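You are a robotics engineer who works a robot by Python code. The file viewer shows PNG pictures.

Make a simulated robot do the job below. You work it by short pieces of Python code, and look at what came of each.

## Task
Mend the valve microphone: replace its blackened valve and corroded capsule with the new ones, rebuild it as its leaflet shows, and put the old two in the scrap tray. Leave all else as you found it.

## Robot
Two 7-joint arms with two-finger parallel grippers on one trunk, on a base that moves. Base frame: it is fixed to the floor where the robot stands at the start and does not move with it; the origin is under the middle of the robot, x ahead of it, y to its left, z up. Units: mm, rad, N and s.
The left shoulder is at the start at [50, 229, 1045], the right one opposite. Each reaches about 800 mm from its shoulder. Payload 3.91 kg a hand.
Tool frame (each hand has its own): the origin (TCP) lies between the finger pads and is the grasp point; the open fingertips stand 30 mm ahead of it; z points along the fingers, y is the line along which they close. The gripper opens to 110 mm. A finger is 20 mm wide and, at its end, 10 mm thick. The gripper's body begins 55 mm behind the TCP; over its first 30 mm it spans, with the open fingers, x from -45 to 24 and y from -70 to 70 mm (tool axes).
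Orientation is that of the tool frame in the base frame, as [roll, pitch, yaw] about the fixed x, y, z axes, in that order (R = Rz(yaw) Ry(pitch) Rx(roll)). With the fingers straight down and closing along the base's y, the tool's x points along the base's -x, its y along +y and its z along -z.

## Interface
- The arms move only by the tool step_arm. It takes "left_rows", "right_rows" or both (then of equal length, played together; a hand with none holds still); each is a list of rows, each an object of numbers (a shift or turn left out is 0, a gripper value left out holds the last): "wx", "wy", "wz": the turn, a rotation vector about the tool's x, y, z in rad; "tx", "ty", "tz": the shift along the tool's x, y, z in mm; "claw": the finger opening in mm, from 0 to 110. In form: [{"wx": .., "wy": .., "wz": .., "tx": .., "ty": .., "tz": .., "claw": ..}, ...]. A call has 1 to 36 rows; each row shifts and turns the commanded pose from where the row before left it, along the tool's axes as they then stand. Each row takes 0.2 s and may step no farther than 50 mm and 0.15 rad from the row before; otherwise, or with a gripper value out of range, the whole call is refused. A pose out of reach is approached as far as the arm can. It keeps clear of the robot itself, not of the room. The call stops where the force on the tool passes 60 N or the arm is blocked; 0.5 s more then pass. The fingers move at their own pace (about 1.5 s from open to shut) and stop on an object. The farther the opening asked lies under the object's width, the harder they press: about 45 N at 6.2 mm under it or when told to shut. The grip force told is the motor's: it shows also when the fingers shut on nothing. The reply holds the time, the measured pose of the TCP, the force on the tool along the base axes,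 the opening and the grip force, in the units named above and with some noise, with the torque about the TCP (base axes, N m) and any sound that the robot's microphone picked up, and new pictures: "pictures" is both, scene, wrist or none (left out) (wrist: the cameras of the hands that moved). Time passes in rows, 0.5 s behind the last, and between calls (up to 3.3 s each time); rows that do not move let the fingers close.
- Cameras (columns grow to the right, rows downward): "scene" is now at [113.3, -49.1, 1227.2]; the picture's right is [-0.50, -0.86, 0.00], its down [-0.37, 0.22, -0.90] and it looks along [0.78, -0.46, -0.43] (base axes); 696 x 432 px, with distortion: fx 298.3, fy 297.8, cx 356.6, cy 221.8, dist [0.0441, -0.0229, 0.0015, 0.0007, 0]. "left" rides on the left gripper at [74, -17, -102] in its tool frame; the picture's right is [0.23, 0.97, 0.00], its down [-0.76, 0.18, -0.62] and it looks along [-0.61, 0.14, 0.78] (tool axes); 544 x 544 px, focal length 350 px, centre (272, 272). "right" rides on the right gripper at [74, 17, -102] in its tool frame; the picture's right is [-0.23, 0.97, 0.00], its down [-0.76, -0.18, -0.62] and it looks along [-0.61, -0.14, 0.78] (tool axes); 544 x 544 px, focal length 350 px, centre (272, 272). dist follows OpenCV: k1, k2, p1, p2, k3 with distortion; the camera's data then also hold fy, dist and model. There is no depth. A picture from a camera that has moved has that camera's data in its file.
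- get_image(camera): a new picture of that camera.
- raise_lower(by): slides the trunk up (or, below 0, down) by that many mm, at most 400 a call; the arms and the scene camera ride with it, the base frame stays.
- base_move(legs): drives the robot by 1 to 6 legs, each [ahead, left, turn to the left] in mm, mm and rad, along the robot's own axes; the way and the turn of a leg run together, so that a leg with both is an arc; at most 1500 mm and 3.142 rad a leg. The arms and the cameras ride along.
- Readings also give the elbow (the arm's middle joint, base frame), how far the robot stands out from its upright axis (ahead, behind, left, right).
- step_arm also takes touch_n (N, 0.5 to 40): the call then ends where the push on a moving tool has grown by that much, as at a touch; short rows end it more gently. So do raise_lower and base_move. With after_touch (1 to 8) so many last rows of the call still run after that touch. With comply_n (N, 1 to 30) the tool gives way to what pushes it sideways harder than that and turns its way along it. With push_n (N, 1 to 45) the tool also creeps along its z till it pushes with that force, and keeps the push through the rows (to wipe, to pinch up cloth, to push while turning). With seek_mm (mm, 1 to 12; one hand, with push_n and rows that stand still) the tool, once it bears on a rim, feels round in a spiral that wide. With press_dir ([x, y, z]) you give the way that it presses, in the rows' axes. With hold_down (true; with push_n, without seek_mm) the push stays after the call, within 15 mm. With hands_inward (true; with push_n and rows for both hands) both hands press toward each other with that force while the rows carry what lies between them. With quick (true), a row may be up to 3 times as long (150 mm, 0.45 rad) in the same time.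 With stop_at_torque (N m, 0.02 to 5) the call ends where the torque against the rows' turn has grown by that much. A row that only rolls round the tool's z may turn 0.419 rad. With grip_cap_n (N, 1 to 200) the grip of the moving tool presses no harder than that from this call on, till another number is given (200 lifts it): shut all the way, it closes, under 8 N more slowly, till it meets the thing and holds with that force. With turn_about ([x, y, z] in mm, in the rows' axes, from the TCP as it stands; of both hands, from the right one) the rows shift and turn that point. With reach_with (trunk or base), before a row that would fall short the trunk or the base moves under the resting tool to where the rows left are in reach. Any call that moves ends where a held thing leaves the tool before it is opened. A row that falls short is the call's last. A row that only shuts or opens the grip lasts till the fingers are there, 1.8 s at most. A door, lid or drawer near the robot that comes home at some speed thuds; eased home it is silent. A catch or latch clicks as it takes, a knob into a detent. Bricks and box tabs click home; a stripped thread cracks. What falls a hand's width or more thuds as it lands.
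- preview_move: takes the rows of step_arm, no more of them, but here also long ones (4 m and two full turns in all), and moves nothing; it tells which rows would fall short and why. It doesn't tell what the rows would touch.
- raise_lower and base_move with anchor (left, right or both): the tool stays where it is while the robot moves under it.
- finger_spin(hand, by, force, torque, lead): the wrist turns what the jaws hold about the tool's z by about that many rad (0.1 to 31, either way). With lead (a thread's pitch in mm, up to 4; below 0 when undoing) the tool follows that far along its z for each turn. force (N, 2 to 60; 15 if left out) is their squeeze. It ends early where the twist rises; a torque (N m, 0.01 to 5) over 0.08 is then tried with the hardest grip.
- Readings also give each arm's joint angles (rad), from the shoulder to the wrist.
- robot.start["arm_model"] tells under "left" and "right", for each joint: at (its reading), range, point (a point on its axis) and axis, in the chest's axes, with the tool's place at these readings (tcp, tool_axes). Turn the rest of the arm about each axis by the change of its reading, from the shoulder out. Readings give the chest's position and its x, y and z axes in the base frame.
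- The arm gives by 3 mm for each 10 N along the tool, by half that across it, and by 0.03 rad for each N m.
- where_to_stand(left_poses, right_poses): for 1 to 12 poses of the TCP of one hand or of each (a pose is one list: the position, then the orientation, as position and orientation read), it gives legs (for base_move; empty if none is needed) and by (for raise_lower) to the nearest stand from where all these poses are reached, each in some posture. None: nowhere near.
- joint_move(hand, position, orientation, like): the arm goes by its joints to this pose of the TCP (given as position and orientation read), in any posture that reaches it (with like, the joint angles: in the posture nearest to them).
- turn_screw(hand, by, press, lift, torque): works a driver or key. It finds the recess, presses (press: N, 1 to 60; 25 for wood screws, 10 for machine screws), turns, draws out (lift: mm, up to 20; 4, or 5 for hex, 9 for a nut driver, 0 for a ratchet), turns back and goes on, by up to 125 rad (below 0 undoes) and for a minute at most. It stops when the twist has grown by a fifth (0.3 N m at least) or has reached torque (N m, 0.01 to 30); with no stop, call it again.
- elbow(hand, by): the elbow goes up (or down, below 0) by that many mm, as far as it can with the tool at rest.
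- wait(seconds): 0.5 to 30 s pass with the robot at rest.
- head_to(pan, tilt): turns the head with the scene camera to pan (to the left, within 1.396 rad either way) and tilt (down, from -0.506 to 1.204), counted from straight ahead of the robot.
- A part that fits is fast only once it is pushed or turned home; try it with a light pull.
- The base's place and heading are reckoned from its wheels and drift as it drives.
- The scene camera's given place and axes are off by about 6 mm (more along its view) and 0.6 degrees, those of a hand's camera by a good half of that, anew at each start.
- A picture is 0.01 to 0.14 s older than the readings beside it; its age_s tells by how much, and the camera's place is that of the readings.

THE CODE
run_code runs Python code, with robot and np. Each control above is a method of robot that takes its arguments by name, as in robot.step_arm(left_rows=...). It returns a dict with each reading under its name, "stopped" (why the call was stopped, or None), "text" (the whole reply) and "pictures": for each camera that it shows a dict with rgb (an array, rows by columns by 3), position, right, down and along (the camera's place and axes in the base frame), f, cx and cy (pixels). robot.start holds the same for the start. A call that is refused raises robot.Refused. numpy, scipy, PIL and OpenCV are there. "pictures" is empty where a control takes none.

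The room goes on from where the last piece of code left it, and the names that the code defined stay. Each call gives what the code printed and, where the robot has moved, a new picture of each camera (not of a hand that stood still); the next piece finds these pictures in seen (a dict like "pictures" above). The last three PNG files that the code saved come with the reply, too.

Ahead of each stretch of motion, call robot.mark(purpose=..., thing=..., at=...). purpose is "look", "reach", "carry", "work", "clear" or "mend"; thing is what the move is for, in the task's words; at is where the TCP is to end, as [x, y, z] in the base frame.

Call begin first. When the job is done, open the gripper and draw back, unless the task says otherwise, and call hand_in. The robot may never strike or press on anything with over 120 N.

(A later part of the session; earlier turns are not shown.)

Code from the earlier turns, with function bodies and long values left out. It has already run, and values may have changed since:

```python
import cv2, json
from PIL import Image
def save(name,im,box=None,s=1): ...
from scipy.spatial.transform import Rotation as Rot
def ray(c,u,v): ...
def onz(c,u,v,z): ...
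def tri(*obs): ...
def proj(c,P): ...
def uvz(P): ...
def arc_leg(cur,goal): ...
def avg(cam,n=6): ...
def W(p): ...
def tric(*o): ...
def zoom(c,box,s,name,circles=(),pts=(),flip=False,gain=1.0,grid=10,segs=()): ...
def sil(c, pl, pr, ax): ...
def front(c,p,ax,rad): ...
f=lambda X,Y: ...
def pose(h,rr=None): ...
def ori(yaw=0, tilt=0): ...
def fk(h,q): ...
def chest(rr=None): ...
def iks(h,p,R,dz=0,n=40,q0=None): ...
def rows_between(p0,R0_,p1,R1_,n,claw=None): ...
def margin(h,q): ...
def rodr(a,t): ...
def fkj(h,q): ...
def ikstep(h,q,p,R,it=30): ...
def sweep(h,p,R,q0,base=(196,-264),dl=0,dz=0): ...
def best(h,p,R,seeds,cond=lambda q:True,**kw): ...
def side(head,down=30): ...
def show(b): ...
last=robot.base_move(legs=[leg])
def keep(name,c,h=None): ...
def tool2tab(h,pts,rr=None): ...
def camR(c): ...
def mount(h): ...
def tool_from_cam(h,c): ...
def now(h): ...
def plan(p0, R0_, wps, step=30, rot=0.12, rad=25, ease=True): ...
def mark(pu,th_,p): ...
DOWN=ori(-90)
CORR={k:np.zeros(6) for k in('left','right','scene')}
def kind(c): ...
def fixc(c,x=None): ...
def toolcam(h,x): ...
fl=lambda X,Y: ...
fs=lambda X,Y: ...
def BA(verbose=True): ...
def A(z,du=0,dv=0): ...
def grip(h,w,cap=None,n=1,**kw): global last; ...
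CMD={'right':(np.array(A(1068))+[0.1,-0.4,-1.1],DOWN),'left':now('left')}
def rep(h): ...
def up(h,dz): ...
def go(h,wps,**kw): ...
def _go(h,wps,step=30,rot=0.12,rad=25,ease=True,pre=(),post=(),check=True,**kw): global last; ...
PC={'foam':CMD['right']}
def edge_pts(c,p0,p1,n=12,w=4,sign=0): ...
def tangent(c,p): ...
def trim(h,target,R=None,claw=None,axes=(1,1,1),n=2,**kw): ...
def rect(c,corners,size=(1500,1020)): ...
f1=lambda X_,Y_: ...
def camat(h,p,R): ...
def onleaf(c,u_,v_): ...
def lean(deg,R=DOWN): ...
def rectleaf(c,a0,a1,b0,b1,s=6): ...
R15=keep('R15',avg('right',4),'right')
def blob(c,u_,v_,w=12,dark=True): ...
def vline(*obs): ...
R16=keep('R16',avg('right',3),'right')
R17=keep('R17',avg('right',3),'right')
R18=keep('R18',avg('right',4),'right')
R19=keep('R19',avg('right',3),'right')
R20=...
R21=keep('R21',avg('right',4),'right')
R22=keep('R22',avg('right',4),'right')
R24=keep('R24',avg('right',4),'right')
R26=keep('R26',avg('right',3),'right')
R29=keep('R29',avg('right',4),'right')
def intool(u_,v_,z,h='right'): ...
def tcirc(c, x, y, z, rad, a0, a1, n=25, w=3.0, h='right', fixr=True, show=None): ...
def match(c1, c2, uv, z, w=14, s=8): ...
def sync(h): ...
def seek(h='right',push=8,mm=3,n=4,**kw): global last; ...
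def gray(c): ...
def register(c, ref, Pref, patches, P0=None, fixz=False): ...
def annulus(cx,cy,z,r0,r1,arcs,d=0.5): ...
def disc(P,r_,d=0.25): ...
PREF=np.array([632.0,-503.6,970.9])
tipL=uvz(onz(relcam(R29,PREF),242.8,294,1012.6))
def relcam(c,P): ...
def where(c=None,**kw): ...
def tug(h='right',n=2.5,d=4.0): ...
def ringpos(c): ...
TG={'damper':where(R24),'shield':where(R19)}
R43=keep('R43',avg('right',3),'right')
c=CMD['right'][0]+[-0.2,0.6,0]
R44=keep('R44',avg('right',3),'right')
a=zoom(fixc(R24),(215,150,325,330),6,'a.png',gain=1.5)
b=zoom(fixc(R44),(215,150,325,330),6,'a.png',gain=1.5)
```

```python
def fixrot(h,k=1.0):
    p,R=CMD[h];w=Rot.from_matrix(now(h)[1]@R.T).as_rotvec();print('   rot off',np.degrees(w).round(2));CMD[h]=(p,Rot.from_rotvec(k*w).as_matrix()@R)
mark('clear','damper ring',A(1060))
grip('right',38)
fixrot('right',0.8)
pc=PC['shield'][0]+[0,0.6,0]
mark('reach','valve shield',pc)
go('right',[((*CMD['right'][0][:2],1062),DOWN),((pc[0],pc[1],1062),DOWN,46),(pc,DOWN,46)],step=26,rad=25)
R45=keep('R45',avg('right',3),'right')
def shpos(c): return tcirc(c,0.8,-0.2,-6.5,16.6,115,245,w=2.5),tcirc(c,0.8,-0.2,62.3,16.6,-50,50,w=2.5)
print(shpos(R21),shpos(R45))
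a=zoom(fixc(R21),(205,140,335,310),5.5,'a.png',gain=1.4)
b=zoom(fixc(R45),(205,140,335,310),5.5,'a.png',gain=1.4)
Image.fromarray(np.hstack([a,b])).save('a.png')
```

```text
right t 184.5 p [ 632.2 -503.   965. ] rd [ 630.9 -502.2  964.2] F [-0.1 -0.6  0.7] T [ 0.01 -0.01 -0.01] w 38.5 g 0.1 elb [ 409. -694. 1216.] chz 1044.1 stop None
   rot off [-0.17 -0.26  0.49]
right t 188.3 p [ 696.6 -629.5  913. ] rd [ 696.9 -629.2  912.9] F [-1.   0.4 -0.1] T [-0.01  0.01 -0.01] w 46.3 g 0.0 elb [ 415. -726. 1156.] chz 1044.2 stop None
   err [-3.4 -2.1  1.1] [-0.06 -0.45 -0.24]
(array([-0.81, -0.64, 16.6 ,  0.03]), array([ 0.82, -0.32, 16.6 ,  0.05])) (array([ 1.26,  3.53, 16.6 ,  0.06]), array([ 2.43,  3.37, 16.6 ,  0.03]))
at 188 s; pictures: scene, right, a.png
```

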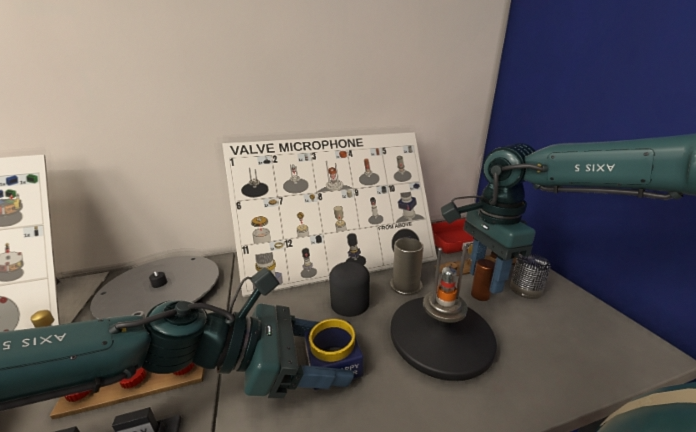

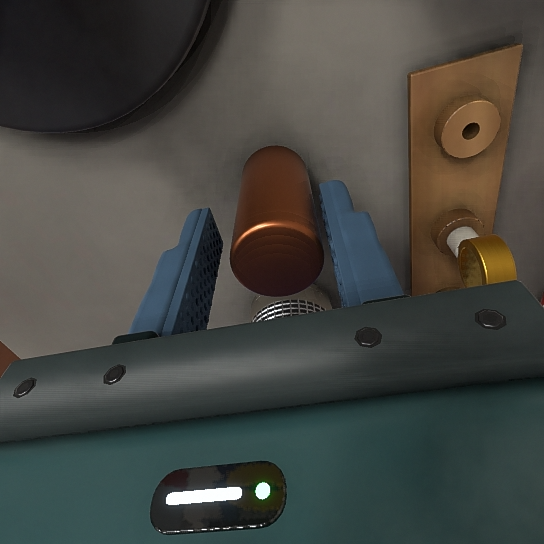

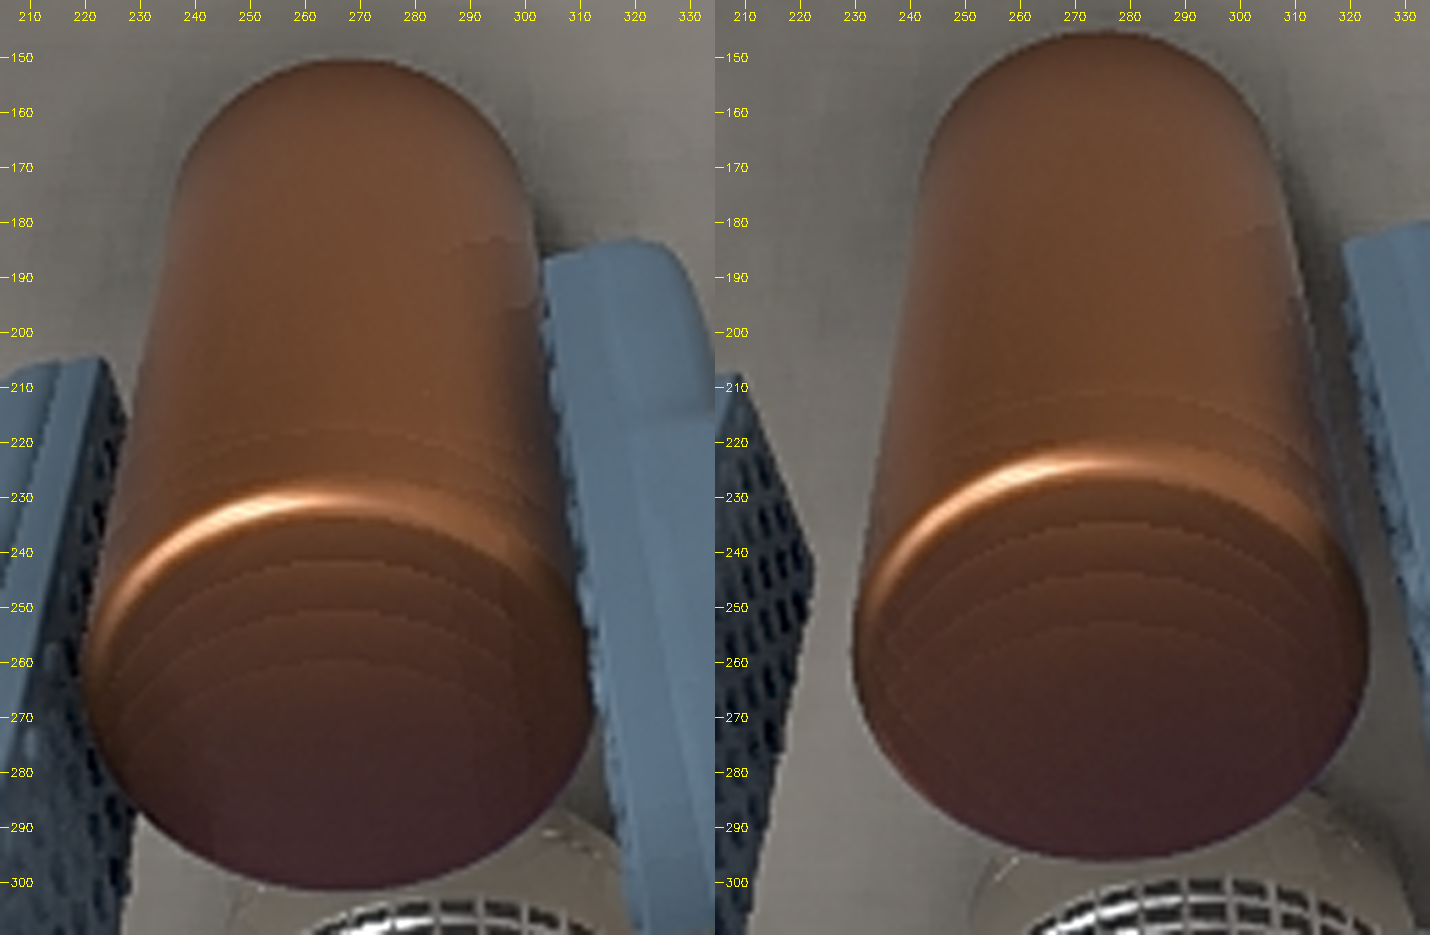

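```python
fixrot('right',0.8)
go('right',[(CMD['right'][0]+[3.2,1.4,-0.3],DOWN,42)],step=1.8,ease=False,check=False)
R46=keep('R46',avg('right',3),'right');a,b=shpos(R46);print(a,b)
if abs(a[1]+0.5)<1.3:
    grip('right',0,cap=15,n=1)
    R47=keep('R47',avg('right',3),'right');print(shpos(R21),shpos(R47))
```

```text
rot off [-0.06 -0.45 -0.24]
right t 189.0 p [ 700.5 -627.5  912.5] rd [ 701.6 -626.2  911.6] F [-0.4  0.3  0.2] T [-0.   -0.02  0.  ] w 43.4 g 0.0 elb [ 422. -724. 1158.] chz 1044.2 stop None
   err [-2.7 -1.5  0.9] [ 0.02  0.13 -0.16]
[-2.12 -1.26 16.6   0.05] [-0.31 -0.72 16.6   0.03]
right t 190.2 p [ 700.7 -627.5  912.7] rd [ 701.6 -626.2  911.7] F [-1.  -0.2  0.8] T [ 0.03 -0.01 -0.03] w 33.4 g 13.5 elb [ 422. -724. 1158.] chz 1044.2 stop None
(array([-0.81, -0.64, 16.6 ,  0.03]), array([ 0.82, -0.32, 16.6 ,  0.05])) (array([-2.07, -0.68, 16.6 ,  0.06]), array([-0.31, -0.24, 16.6 ,  0.02]))
at 190 s; pictures: scene, right
```

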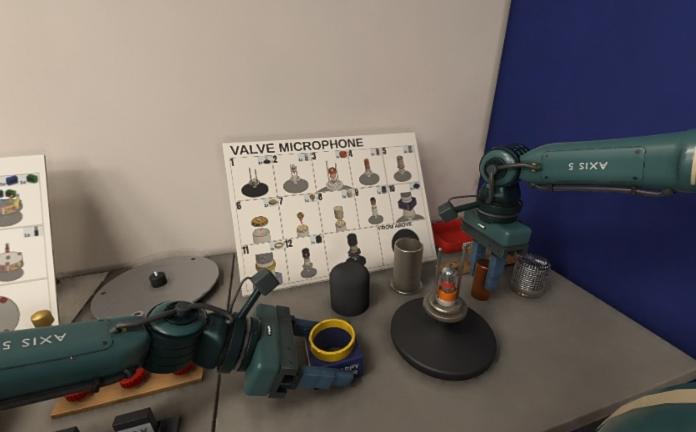

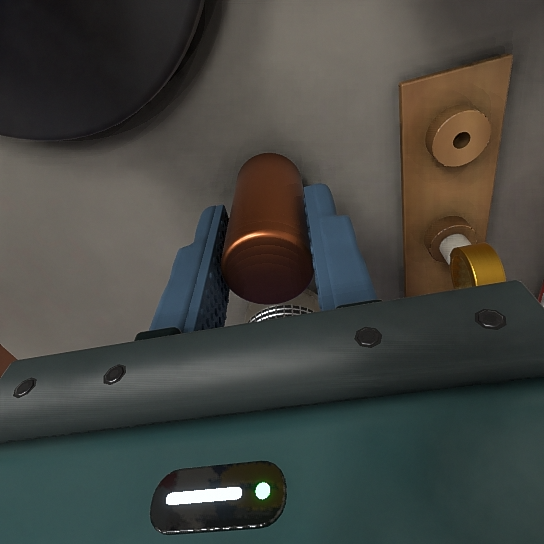

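```python
sync('right');CMD['right']=(CMD['right'][0],DOWN)
TG['shield']=np.array([631.8,-502.3,983.5]);g=TG['shield']+[0,0.6,0]
mark('carry','valve shield',TG['shield'])
go('right',[((*CMD['right'][0][:2],1105),),((g[0],g[1],1105),),((g[0],g[1],1081),)],step=26,rad=22)
R48=keep('R48',avg('right',4),'right');P=where(R48);where(R20)
a=zoom(relcam(R48,P),(215,60,325,200),7,'a.png',gain=1.4,circles=[(631.8,-502.2,914,32)],pts=[tipL])
```

```text
right t 193.8 p [ 633.5 -501.3 1080.9] rd [ 633.2 -502.2 1079.9] F [ 1.3 -0.7 -0.6] T [-0.03  0.01 -0.02] w 33.3 g 13.0 elb [ 388. -676. 1254.] chz 1044.2 stop None
   err [ 1.7  0.4 -0.1] [-0.07  0.1  -0.12]
   at [ 634.4 -501.4 1085.9] [0.91 0.89 0.96] cmd [ 631.8 -501.7 1081. ]
   at [ 632.1 -502.2 1094.8] [0.92 0.91 0.96] cmd [ 631.8 -501.7 1081. ]
at 194 s; pictures: scene, right, a.png
```

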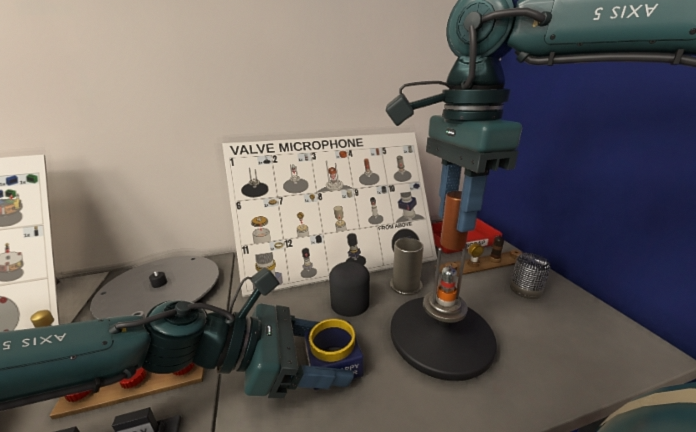

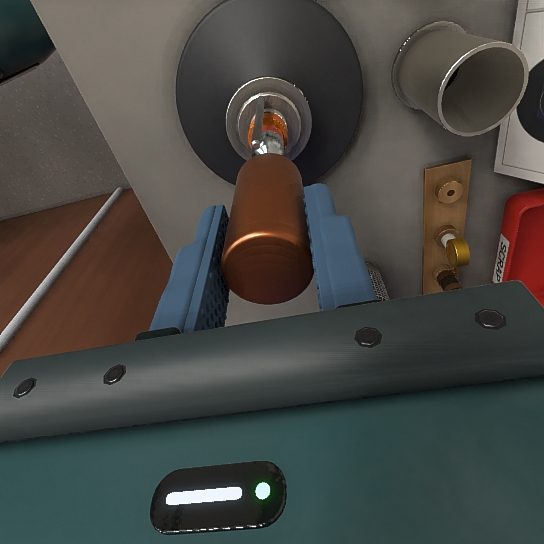

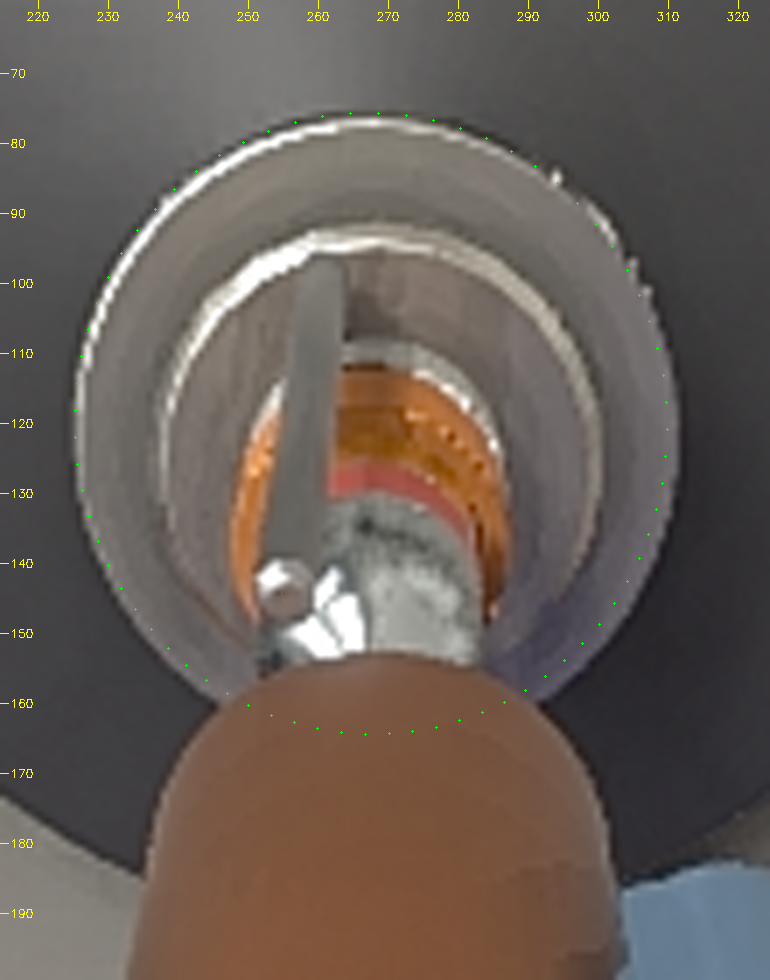

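```python
pics=[R24,R19,R22,R26,R18,R48,R20]
rep_=np.array([(tool_from_cam('right',c)[0]+c['tool'][0])/2 for c in pics])
def mkpatch(zt,zb):
    f=relcam(R29,PREF);t=uvz(onz(f,242.8,294,zt))
    cb=uvz(onz(f,*proj(f,W([631.8,-502.2,914])),zb));k=(1072.5-zb)/(1072.5-914)
    return [annulus(cb[0],cb[1],zb,29.5*k,34*k,[(35,150)]),annulus(cb[0],cb[1],zb+7,20.5*k,25*k,[(45,75),(108,140)]),disc(t,2.1,0.15)],t,cb
for zt,zb in [(1012.6,914),(1014.5,914),(1014.5,916.5),(1016,916.5)]:
    pt,t,cb=mkpatch(zt,zb);E=np.array([register(c,R29,PREF,pt)[0] for c in pics])-rep_
    print(zt,zb,t.round(1),cb.round(1));print(E.T.round(1))
```

```text
1012.6 914 [ 630.9 -484.1 1012.6] [ 631.8 -502.2  914. ]
[[ 1.1  0.7  0.7  0.5 -0.1  1.   0.3]
 [-0.5 -0.2  0.1  0.1 -0.3  0.3 -0.5]
 [-0.9 -0.7  0.9  1.1  2.2  5.5  3.5]]
1014.5 914 [ 631.5 -482.5 1014.5] [ 631.8 -502.2  914. ]
[[ 1.1  0.7  0.5  0.3 -0.4  0.5 -0.2]
 [-0.4 -0.3 -0.4 -0.4 -0.9 -0.7 -1.6]
 [-0.5 -1.4 -1.4 -1.2 -1.3 -0.8 -3.3]]
1014.5 916.5 [ 631.5 -482.5 1014.5] [ 632.1 -501.1  916.5]
[[ 1.1  0.7  0.6  0.4 -0.3  0.8  0.1]
 [-0.5 -0.3 -0.2 -0.1 -0.6 -0.1 -1.1]
 [-0.6 -1.3 -0.9 -0.7 -0.5  0.8 -1.7]]
1016 916.5 [ 632.  -481.2 1016. ] [ 632.1 -501.1  916.5]
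[[ 1.2  0.7  0.4  0.2 -0.5  0.4 -0.3]
 [-0.4 -0.4 -0.6 -0.5 -1.1 -0.9 -1.8]
 [-0.3 -1.8 -2.8 -2.7 -3.3 -4.1 -7. ]]
at 194 s; pictures: none, as the robot has not moved
```

```python
PATCH,tipL,cb=mkpatch(1014.3,916.5)
TG['shield']=where(R19)+[0.3,1.15,0];print(TG['shield'])
P=where(R48)
c=CMD['right'][0]+(TG['shield']-P)*[0.8,0.8,0]
go('right',[(c+[0,0,-2],),((c[0],c[1],1045),)],step=3.5,rad=1,ease=False,touch_n=3)
P=where()
```

```text
at [ 631.4 -503.6  983. ] [0.98 0.98 0.98] cmd [ 631.8 -501.7 1081. ]
[ 631.747 -502.423  983.045]
   at [ 634.2 -501.8 1081.7] [0.91 0.89 0.95] cmd [ 631.8 -501.7 1081. ]
right t 196.5 p [ 629.5 -502.  1045.3] rd [ 631.  -501.7 1043.6] F [-0.2  0.  -0.4] T [ 0.02 -0.01  0.03] w 33.3 g 12.9 elb [ 395. -684. 1240.] chz 1044.2 stop None
   err [-0.4  0.2  0.3] [ 0.02  0.13 -0.19]
   at [ 631.  -502.8 1044. ] [0.95 0.95 0.96] cmd [ 629.9 -502.2 1045. ]
at 197 s; pictures: scene, right
```

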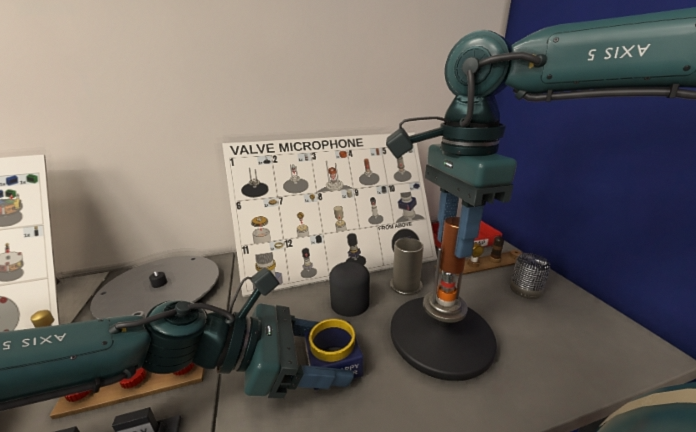

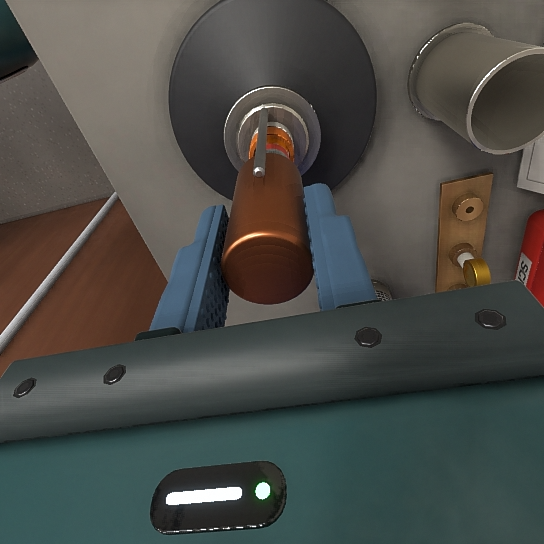

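```python
c=CMD['right'][0]+[0.6,0.3,0]
go('right',[(c+[0,0,-4],),((c[0],c[1],990),)],step=4,rad=1,ease=False,touch_n=3)
if not last['stopped']:
    go('right',[(up('right',-11),)],step=1.3,ease=False,touch_n=3,check=False)
R49=keep('R49',avg('right',3),'right');P=where(R49)
a=zoom(fixc(R19),(195,105,345,315),4.8,'a.png',gain=1.4)
b=zoom(fixc(R49),(195,105,345,315),4.8,'a.png',gain=1.4)
Image.fromarray(np.hstack([a,b])).save('a.png')
```

```text
right t 199.0 p [ 630.5 -502.8 1013.5] rd [ 632.1 -502.8 1012.7] F [0.4 0.6 0.4] T [-0.01 -0.01 -0.01] w 33.3 g 13.0 elb [ 398. -687. 1232.] chz 1044.2 stop stopped in row 10 (right hand): the force on the tool changed by as much as was asked; the commanded pose now lies on the row's line, as far along as the tool got
   > stopped in row 10 (right hand): the force on the tool changed by as much as was asked; the commanded pose now lies on the row's line, as far along as the tool got
   at [ 631.5 -502.9 1012.4] [0.97 0.97 0.97] cmd [ 630.5 -501.9 1013.5]
at 199 s; pictures: scene, right, a.png
```

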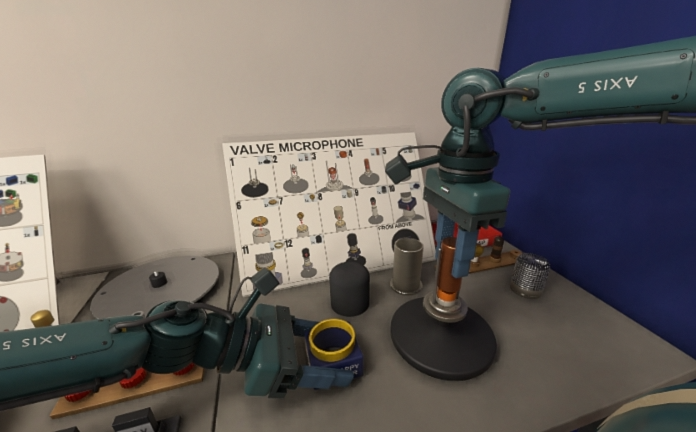

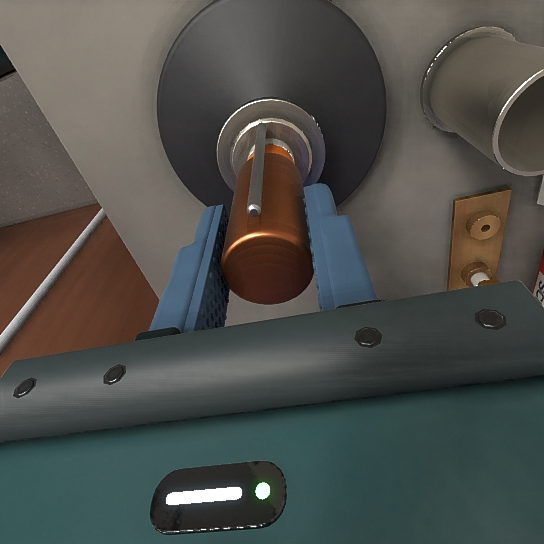

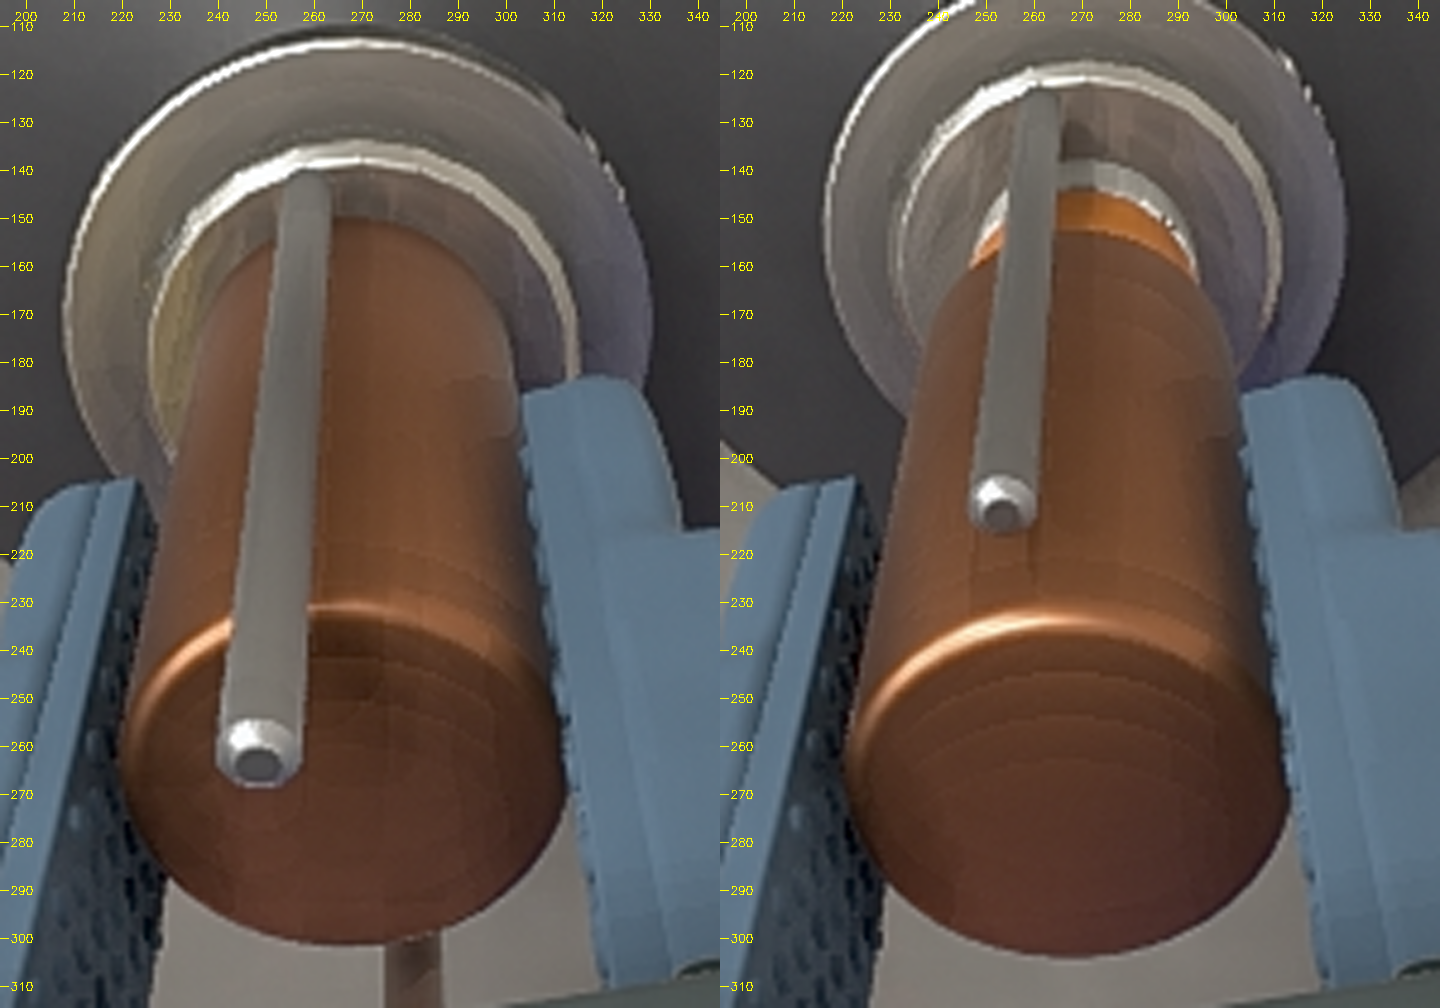

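```python
c=CMD['right'][0]+[0.2,0.8,0]
go('right',[(c+[0,0,-0.5],),((c[0],c[1],979),)],step=2,rad=0.5,ease=False,touch_n=4,check=False)
R50=keep('R50',avg('right',3),'right');P=where(R50)
a=zoom(fixc(R19),(195,105,345,315),4.8,'a.png',gain=1.4)
b=zoom(fixc(R50),(195,105,345,315),4.8,'a.png',gain=1.4)
Image.fromarray(np.hstack([a,b])).save('a.png')
```

```text
right t 203.2 p [ 632.6 -501.8  983.8] rd [ 632.6 -501.3  982.2] F [ 0.3  0.7 -0.5] T [-0.   -0.02  0.03] w 33.3 g 12.1 elb [ 405. -694. 1225.] chz 1044.1 stop stopped in row 18 (right hand): the force on the tool changed by as much as was asked; the commanded pose now lies on the row's line, as far along as the tool got
   > stopped in row 18 (right hand): the force on the tool changed by as much as was asked; the commanded pose now lies on the row's line, as far along as the tool got
   at [ 633.  -501.8  983.1] [0.98 0.98 0.99] cmd [ 630.7 -501.1  983.8]
at 203 s; pictures: scene, right, a.png
```

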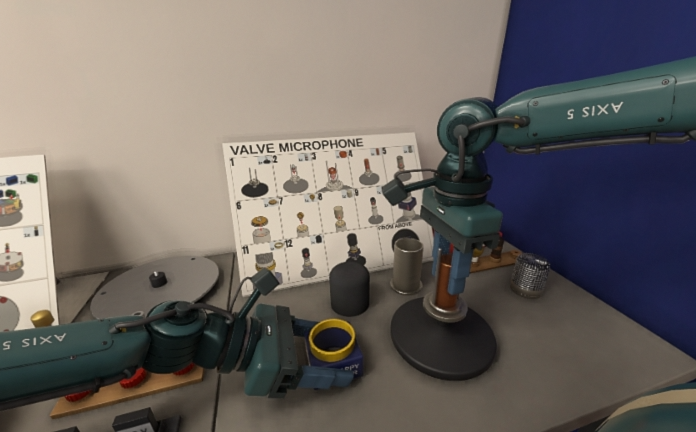

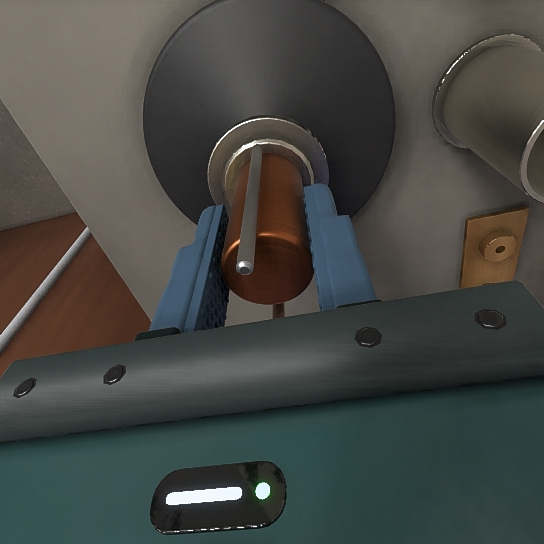

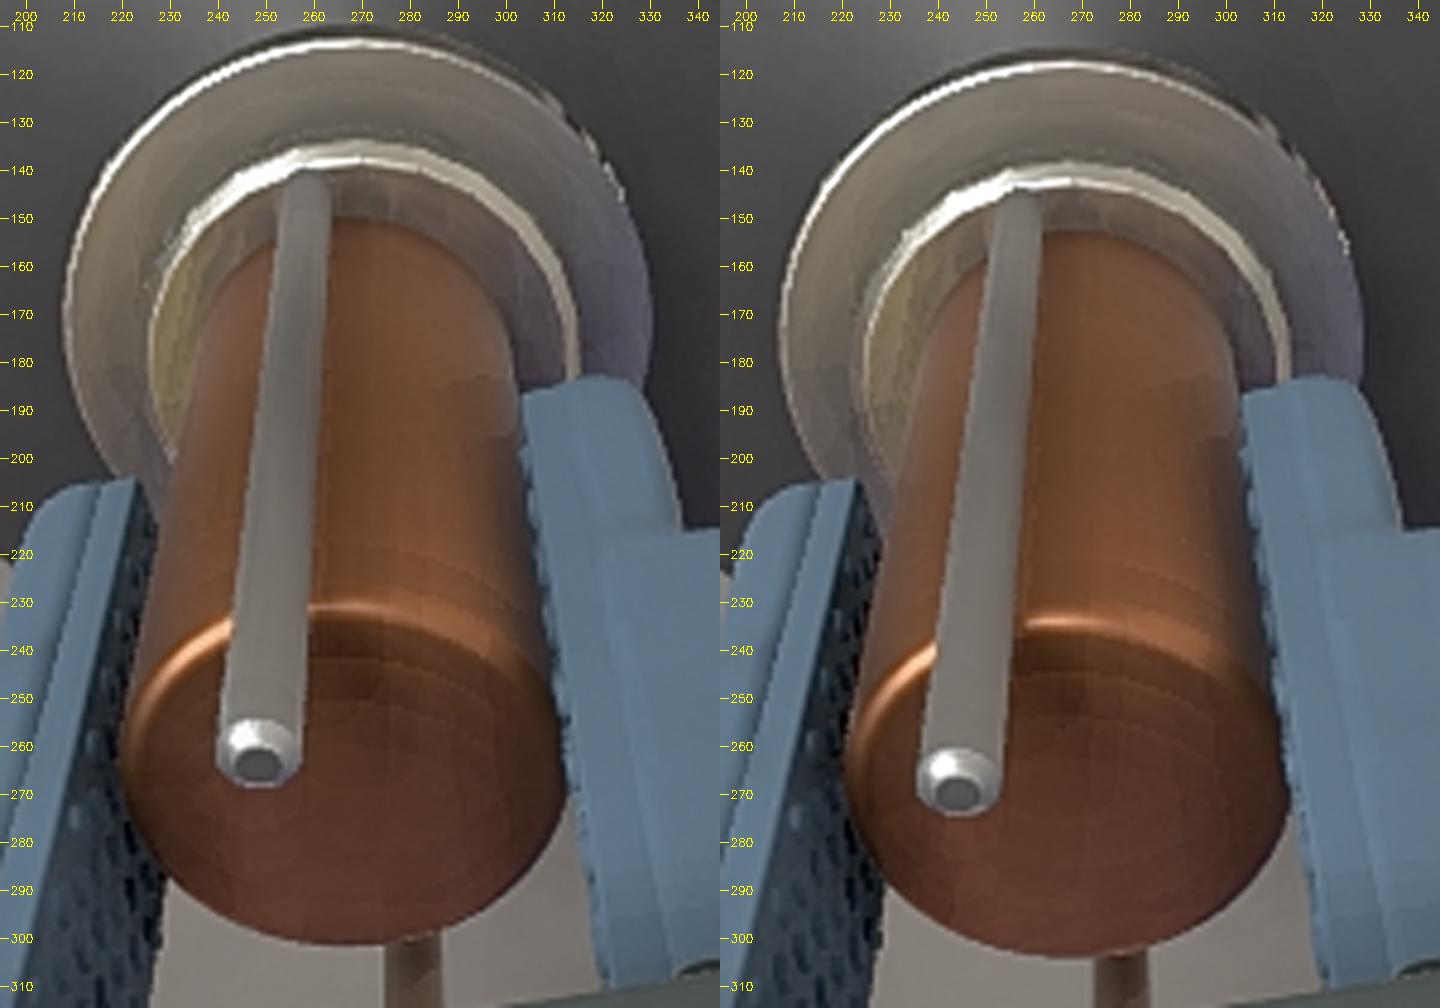

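```python
go('right',[(CMD['right'][0]+[-0.8,-0.4,0],)],step=0.5,ease=False,check=False)
P=where()
mark('clear','valve shield',A(1060))
grip('right',46)
R51=keep('R51',avg('right',3),'right');P=where(R51);print(shpos(R51))
fixrot('right',0.7)
pc=PC['tube'][0];CMD['right']=(np.r_[(now('right')[0]+pose('right')[0])[:2]/2,CMD['right'][0][2]],CMD['right'][1])
mark('reach','body tube',pc)
go('right',[((*CMD['right'][0][:2],1062),DOWN),((pc[0],pc[1],1062),DOWN,70),(pc,DOWN,70)],step=24,rad=25)
R52=keep('R52',avg('right',3),'right')
def tubepos(c): return tcirc(c,0,-0.2,-12.5,27,-80,80,w=3),tcirc(c,0,-0.2,-12.5,24.5,-80,80,w=1.2),tcirc(c,0,-0.2,80,32,-50,50,w=3)
print(tubepos(R16),tubepos(R17),tubepos(R52),sep='\n')
a=zoom(fixc(R17),(180,95,360,335),4,'a.png',gain=1.4)
b=zoom(fixc(R52),(180,95,360,335),4,'a.png',gain=1.4)
Image.fromarray(np.hstack([a,b])).save('a.png')
```

```text
right t 203.6 p [ 632.4 -501.   984.2] rd [ 633.  -502.6  984.8] F [-0.   0.3  0.1] T [ 0.02  0.01 -0.01] w 33.3 g 13.2 elb [ 410. -693. 1224.] chz 1044.2 stop None
   err [2.5 0.5 0.4] [ 0.06  0.19 -0.12]
   at [ 632.8 -502.5  983.3] [0.98 0.98 0.98] cmd [ 629.9 -501.5  983.8]
right t 204.2 p [ 632.6 -503.6  984. ] rd [ 631.9 -503.1  983.6] F [ 0.2  0.6 -0.5] T [0.02 0.01 0.01] w 46.3 g 0.0 elb [ 406. -694. 1223.] chz 1044.2 stop None
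   at [ 632.5 -503.5  983.2] [0.98 0.97 0.99] cmd [ 629.9 -501.5  983.8]
(array([-1.22, -0.47, 16.6 ,  0.03]), array([ 0.48,  0.46, 16.6 ,  0.14]))
   rot off [ 0.11  0.19 -0.22]
right t 207.9 p [ 765.9 -502.9  930.9] rd [ 766.7 -503.4  930.6] F [0.3 0.3 0.4] T [-0.04 -0.02 -0.03] w 70.4 g 0.0 elb [ 507. -639. 1193.] chz 1044.3 stop None
   err [-2.1  2.1  1.7] [0.08 0.04 0.27]
(array([-1.18, -0.59, 27.  ,  0.06]), array([-0.79, -0.62, 24.5 ,  0.06]), array([-0.49, -0.62, 32.  ,  0.09]))
(array([-1.17, -0.6 , 27.  ,  0.05]), array([-0.78, -0.59, 24.5 ,  0.07]), array([-0.36, -0.88, 32.  ,  0.13]))
(array([-3.5 ,  1.57, 27.  ,  0.21]), array([-0.78,  1.22, 24.5 ,  0.13]), array([-3.4 ,  0.42, 32.  ,  0.4 ]))
at 208 s; pictures: scene, right, a.png
```

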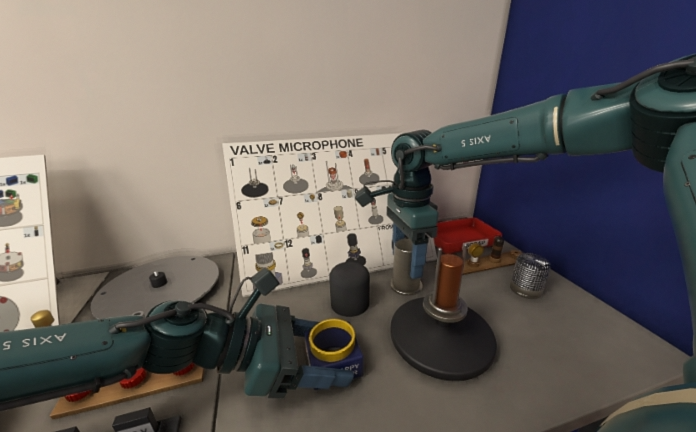

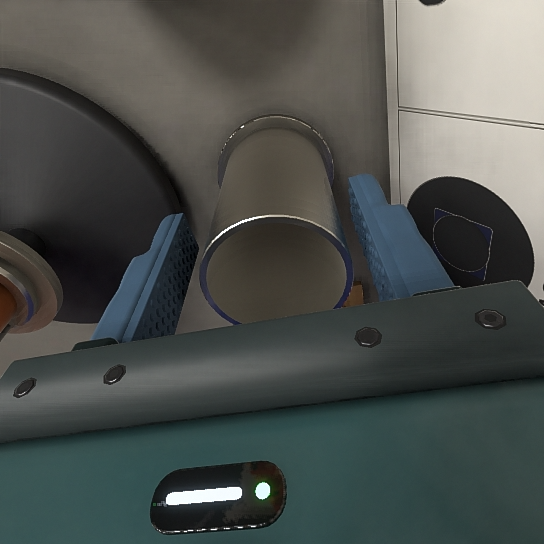

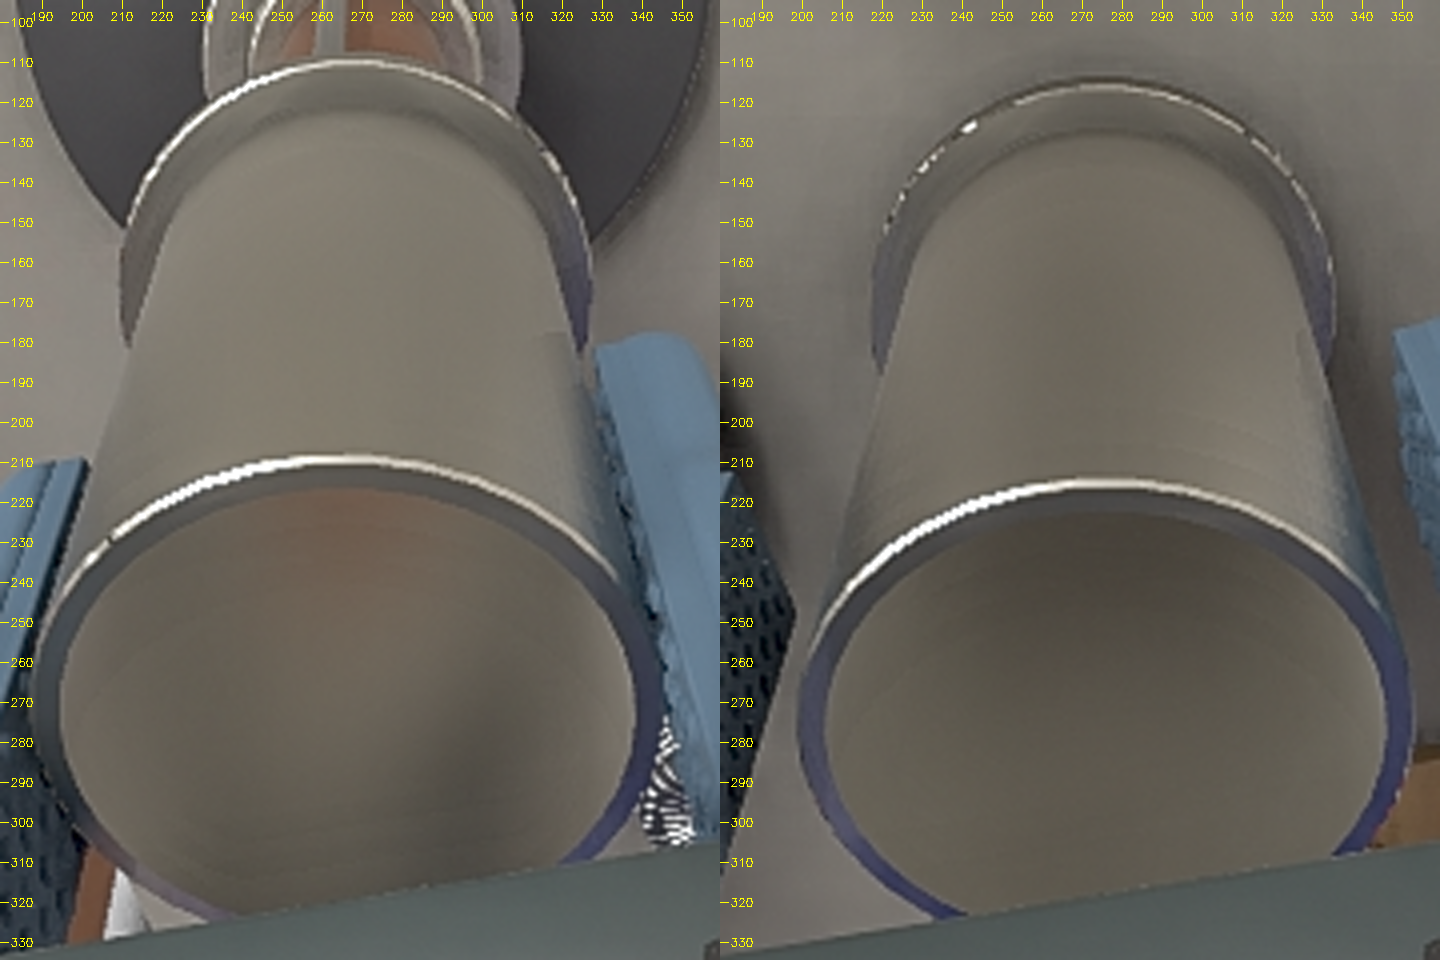

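```python
from scipy.optimize import minimize
def inhand(c,ref,patches,h='right',rng=5,fixz=False):
    # shift of a part in the tool frame against where it was in ref
    tc=toolcam(h,CORR[h]);gr=cv2.GaussianBlur(gray(ref),(0,0),0.8);gc=cv2.GaussianBlur(gray(c),(0,0),0.8)
    def samp(g_,Q):
        q=proj(tc,Q).astype(np.float32);v=cv2.remap(g_,q[None,:,0],q[None,:,1],cv2.INTER_CUBIC)[0];v=np.log(v.clip(5,None));return (v-v.mean())/v.std()
    T=[samp(gr,Q) for Q in patches]
    cost=lambda d:[float((samp(gc,Q+d)*t).mean()) for Q,t in zip(patches,T)]
    g_=np.arange(-rng,rng+.1,1.0)
    b=max((np.array([a,b_,z_]) for a in g_ for b_ in g_ for z_ in ((0,) if fixz else (-2,0,2))),key=lambda d:sum(cost(d)))
    k=2 if fixz else 3
    o_=minimize(lambda d:-sum(cost(b+np.r_[d,np.zeros(3-k)])),np.zeros(k),method='Nelder-Mead',options=dict(initial_simplex=np.vstack([np.zeros(k),0.6*np.eye(k)]),xatol=0.02,fatol=1e-4))
    d=b+np.r_[o_.x,np.zeros(3-k)];print('   in hand',d.round(2),np.round(cost(d),2));return d
PT=[annulus(-1,-0.6,-12.5,23,28.5,[(-65,75)]),annulus(-0.5,-0.6,76,26,32.5,[(-60,70)])]
d=inhand(R52,R17,PT)
go('right',[(CMD['right'][0]+0.85*(DOWN@d),DOWN,64)],step=1.8,ease=False,check=False)
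R53=keep('R53',avg('right',3),'right');d=inhand(R53,R17,PT)
if abs(d[1])<1.3:
    grip('right',0,cap=20,n=1)
    R54=keep('R54',avg('right',3),'right');d=inhand(R54,R17,PT);d0=inhand(R16,R17,PT)
print(where(R16),where(R17),where(R15))
```

```text
in hand [-4.7   2.33  3.72] [0.77 0.83]
right t 209.0 p [ 768.7 -506.8  926.5] rd [ 769.2 -507.2  925.3] F [ 0.5 -0.1 -0.4] T [ 0.01  0.03 -0.02] w 64.2 g 0.1 elb [ 511. -638. 1192.] chz 1044.3 stop None
   err [-1.3  2.2  0.5] [ 0.06 -0.07  0.33]
   in hand [-0.22 -0.16 -0.38] [0.84 0.85]
right t 210.0 p [ 768.9 -506.8  926.4] rd [ 769.4 -507.3  925.2] F [-1.2 -0.5 -0.1] T [-0.03 -0.05  0.03] w 54.0 g 17.7 elb [ 511. -638. 1192.] chz 1044.3 stop None
   in hand [-0.13 -0.32 -0.51] [0.85 0.84]
   in hand [-0.21 -0.1   0.42] [0.75 0.81]
   at [ 631.9 -501.9  996.3] [0.73 0.2  0.95] cmd [ 770. -509.  926.]
   at [ 629.1 -504.6 1112.6] [0.37 0.25 0.89] cmd [ 770. -509.  926.]
   at [ 633.6 -500.1 1066.6] [0.77 0.05 0.94] cmd [ 770. -509.  926.]
[ 631.908 -501.864  996.32 ] [ 629.094 -504.643 1112.644] [ 633.646 -500.057 1066.572]
at 210 s; pictures: scene, right
```

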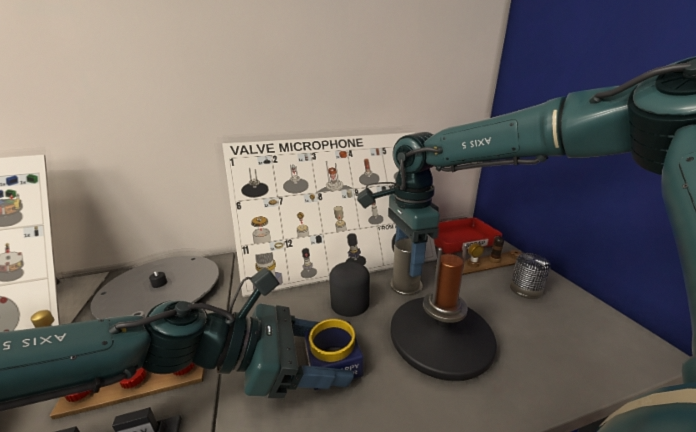

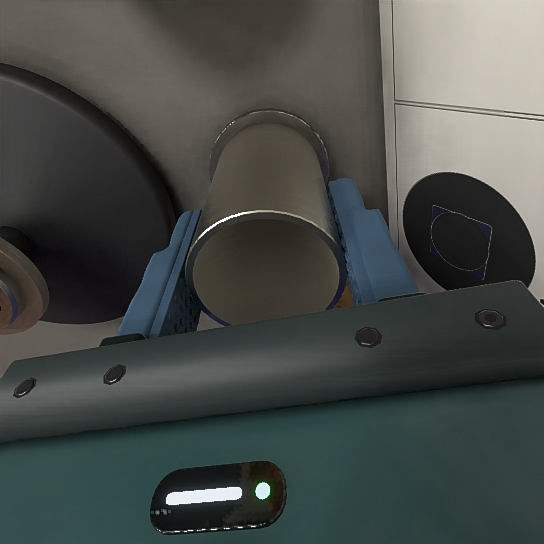

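```python
FOOT=[annulus(632,-502,858,77,87,[(125,195)],0.7),annulus(632,-502,858,77,87,[(-10,55)],0.7)]
def wfoot(c=None):
    c=c or keep('tmp',avg('right',3),'right');P0=(tool_from_cam('right',c)[0]+c['tool'][0])/2
    P,q=register(c,R29,PREF,FOOT,P0=P0,fixz=True);print('   foot:',P.round(1),q,'rep',P0.round(1),'cmd',CMD['right'][0].round(1));return P
for c in (R24,R19,R22,R48,R20,R16,R17,R15): print(c['name'],end='');wfoot(c)
sync('right')
TG['tube']=np.array([632.1,-501.8,994.5]);g=TG['tube']+[-0.7,0.4,0]
mark('carry','body tube',TG['tube'])
go('right',[((*CMD['right'][0][:2],1118),DOWN),((g[0],g[1],1118),),((g[0],g[1],1101),)],step=26,rad=16)
R55=keep('R55',avg('right',3),'right');P=wfoot(R55)
```

```text
R24   foot: [ 631.6 -504.   964.1] [0.99 1.  ] rep [ 630.4 -503.   964.1] cmd [ 770. -509.  926.]
R19   foot: [ 631.5 -503.9  984.3] [1. 1.] rep [ 630.7 -503.3  984.3] cmd [ 770. -509.  926.]
R22   foot: [ 633.2 -503.8 1020. ] [0.97 0.98] rep [ 633.2 -501.7 1020. ] cmd [ 770. -509.  926.]
R48   foot: [ 633.2 -502.4 1080.4] [0.99 1.  ] rep [ 633.4 -501.8 1080.4] cmd [ 770. -509.  926.]
R20   foot: [ 631.3 -502.6 1091.3] [0.99 1.  ] rep [ 631.8 -501.6 1091.3] cmd [ 770. -509.  926.]
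R16   foot: [ 631.2 -503.1  994.7] [1. 1.] rep [ 630.8 -502.1  994.7] cmd [ 770. -509.  926.]
R17   foot: [ 631.2 -501.2 1108.8] [0.93 0.98] rep [ 631.  -502.7 1108.8] cmd [ 770. -509.  926.]
R15   foot: [ 632.4 -502.1 1062.6] [0.99 0.99] rep [ 632.5 -500.8 1062.6] cmd [ 770. -509.  926.]
right t 213.4 p [ 630.7 -500.7 1102.4] rd [ 632.4 -501.2 1101.6] F [ 0.5  0.1 -1.9] T [-0.02 -0.01  0.  ] w 54.0 g 17.9 elb [ 402. -685. 1233.] chz 1044.1 stop None
   err [-0.7  0.7  1.4] [-0.24  0.01 -0.24]
   foot: [ 631.5 -500.9 1102. ] [0.97 0.99] rep [ 631.5 -500.9 1102. ] cmd [ 631.4 -501.4 1101. ]
at 213 s; pictures: scene, right
```

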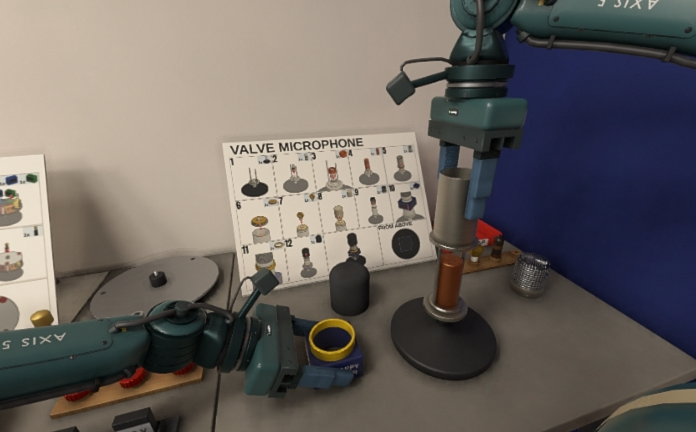

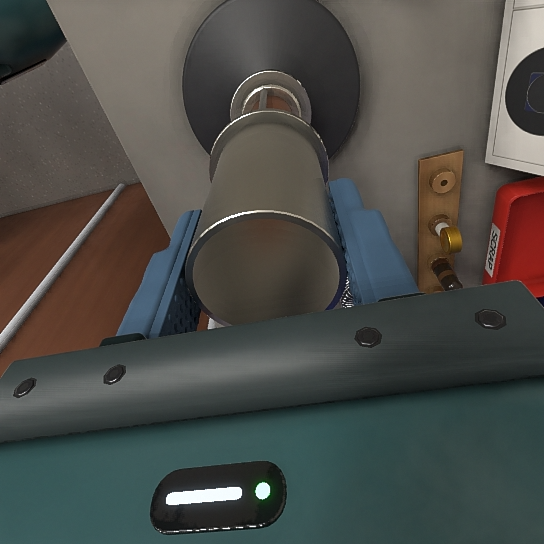

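```python
c=CMD['right'][0]+[0,-1.2,0]
go('right',[(c+[0,0,-3],),((c[0],c[1],1005),)],step=5,rad=1,ease=False,touch_n=4)
R56=keep('R56',avg('right',3),'right');P=wfoot(R56)
def railtip(c,z=1014.3):
    P0=(tool_from_cam('right',c)[0]+c['tool'][0])/2
    P,q=register(c,R29,PREF,PATCH[2:],P0=P0,fixz=True);print('   tip:',P.round(1),q);return P
railtip(R16);railtip(R56)
a=zoom(fixc(R16),(180,85,360,335),4,'a.png',gain=1.4)
b=zoom(fixc(R56),(180,85,360,335),4,'a.png',gain=1.4)
Image.fromarray(np.hstack([a,b])).save('a.png')
```

```text
right t 217.8 p [ 632.3 -501.1 1005.6] rd [ 632.9 -501.3 1006.5] F [ 0.4 -0.3 -2. ] T [-0.02 -0.04 -0.01] w 54.0 g 17.4 elb [ 412. -708. 1204.] chz 1044.1 stop None
   err [0.9 1.5 0.6] [-0.24  0.11 -0.12]
   foot: [ 632.3 -502.8 1006.1] [1. 1.] rep [ 632.6 -501.2 1006.1] cmd [ 631.4 -502.6 1005. ]
   tip: [ 631.4 -502.9  994.7] [0.96]
   tip: [ 636.3 -502.9 1006.1] [0.9]
at 218 s; pictures: scene, right, a.png
```

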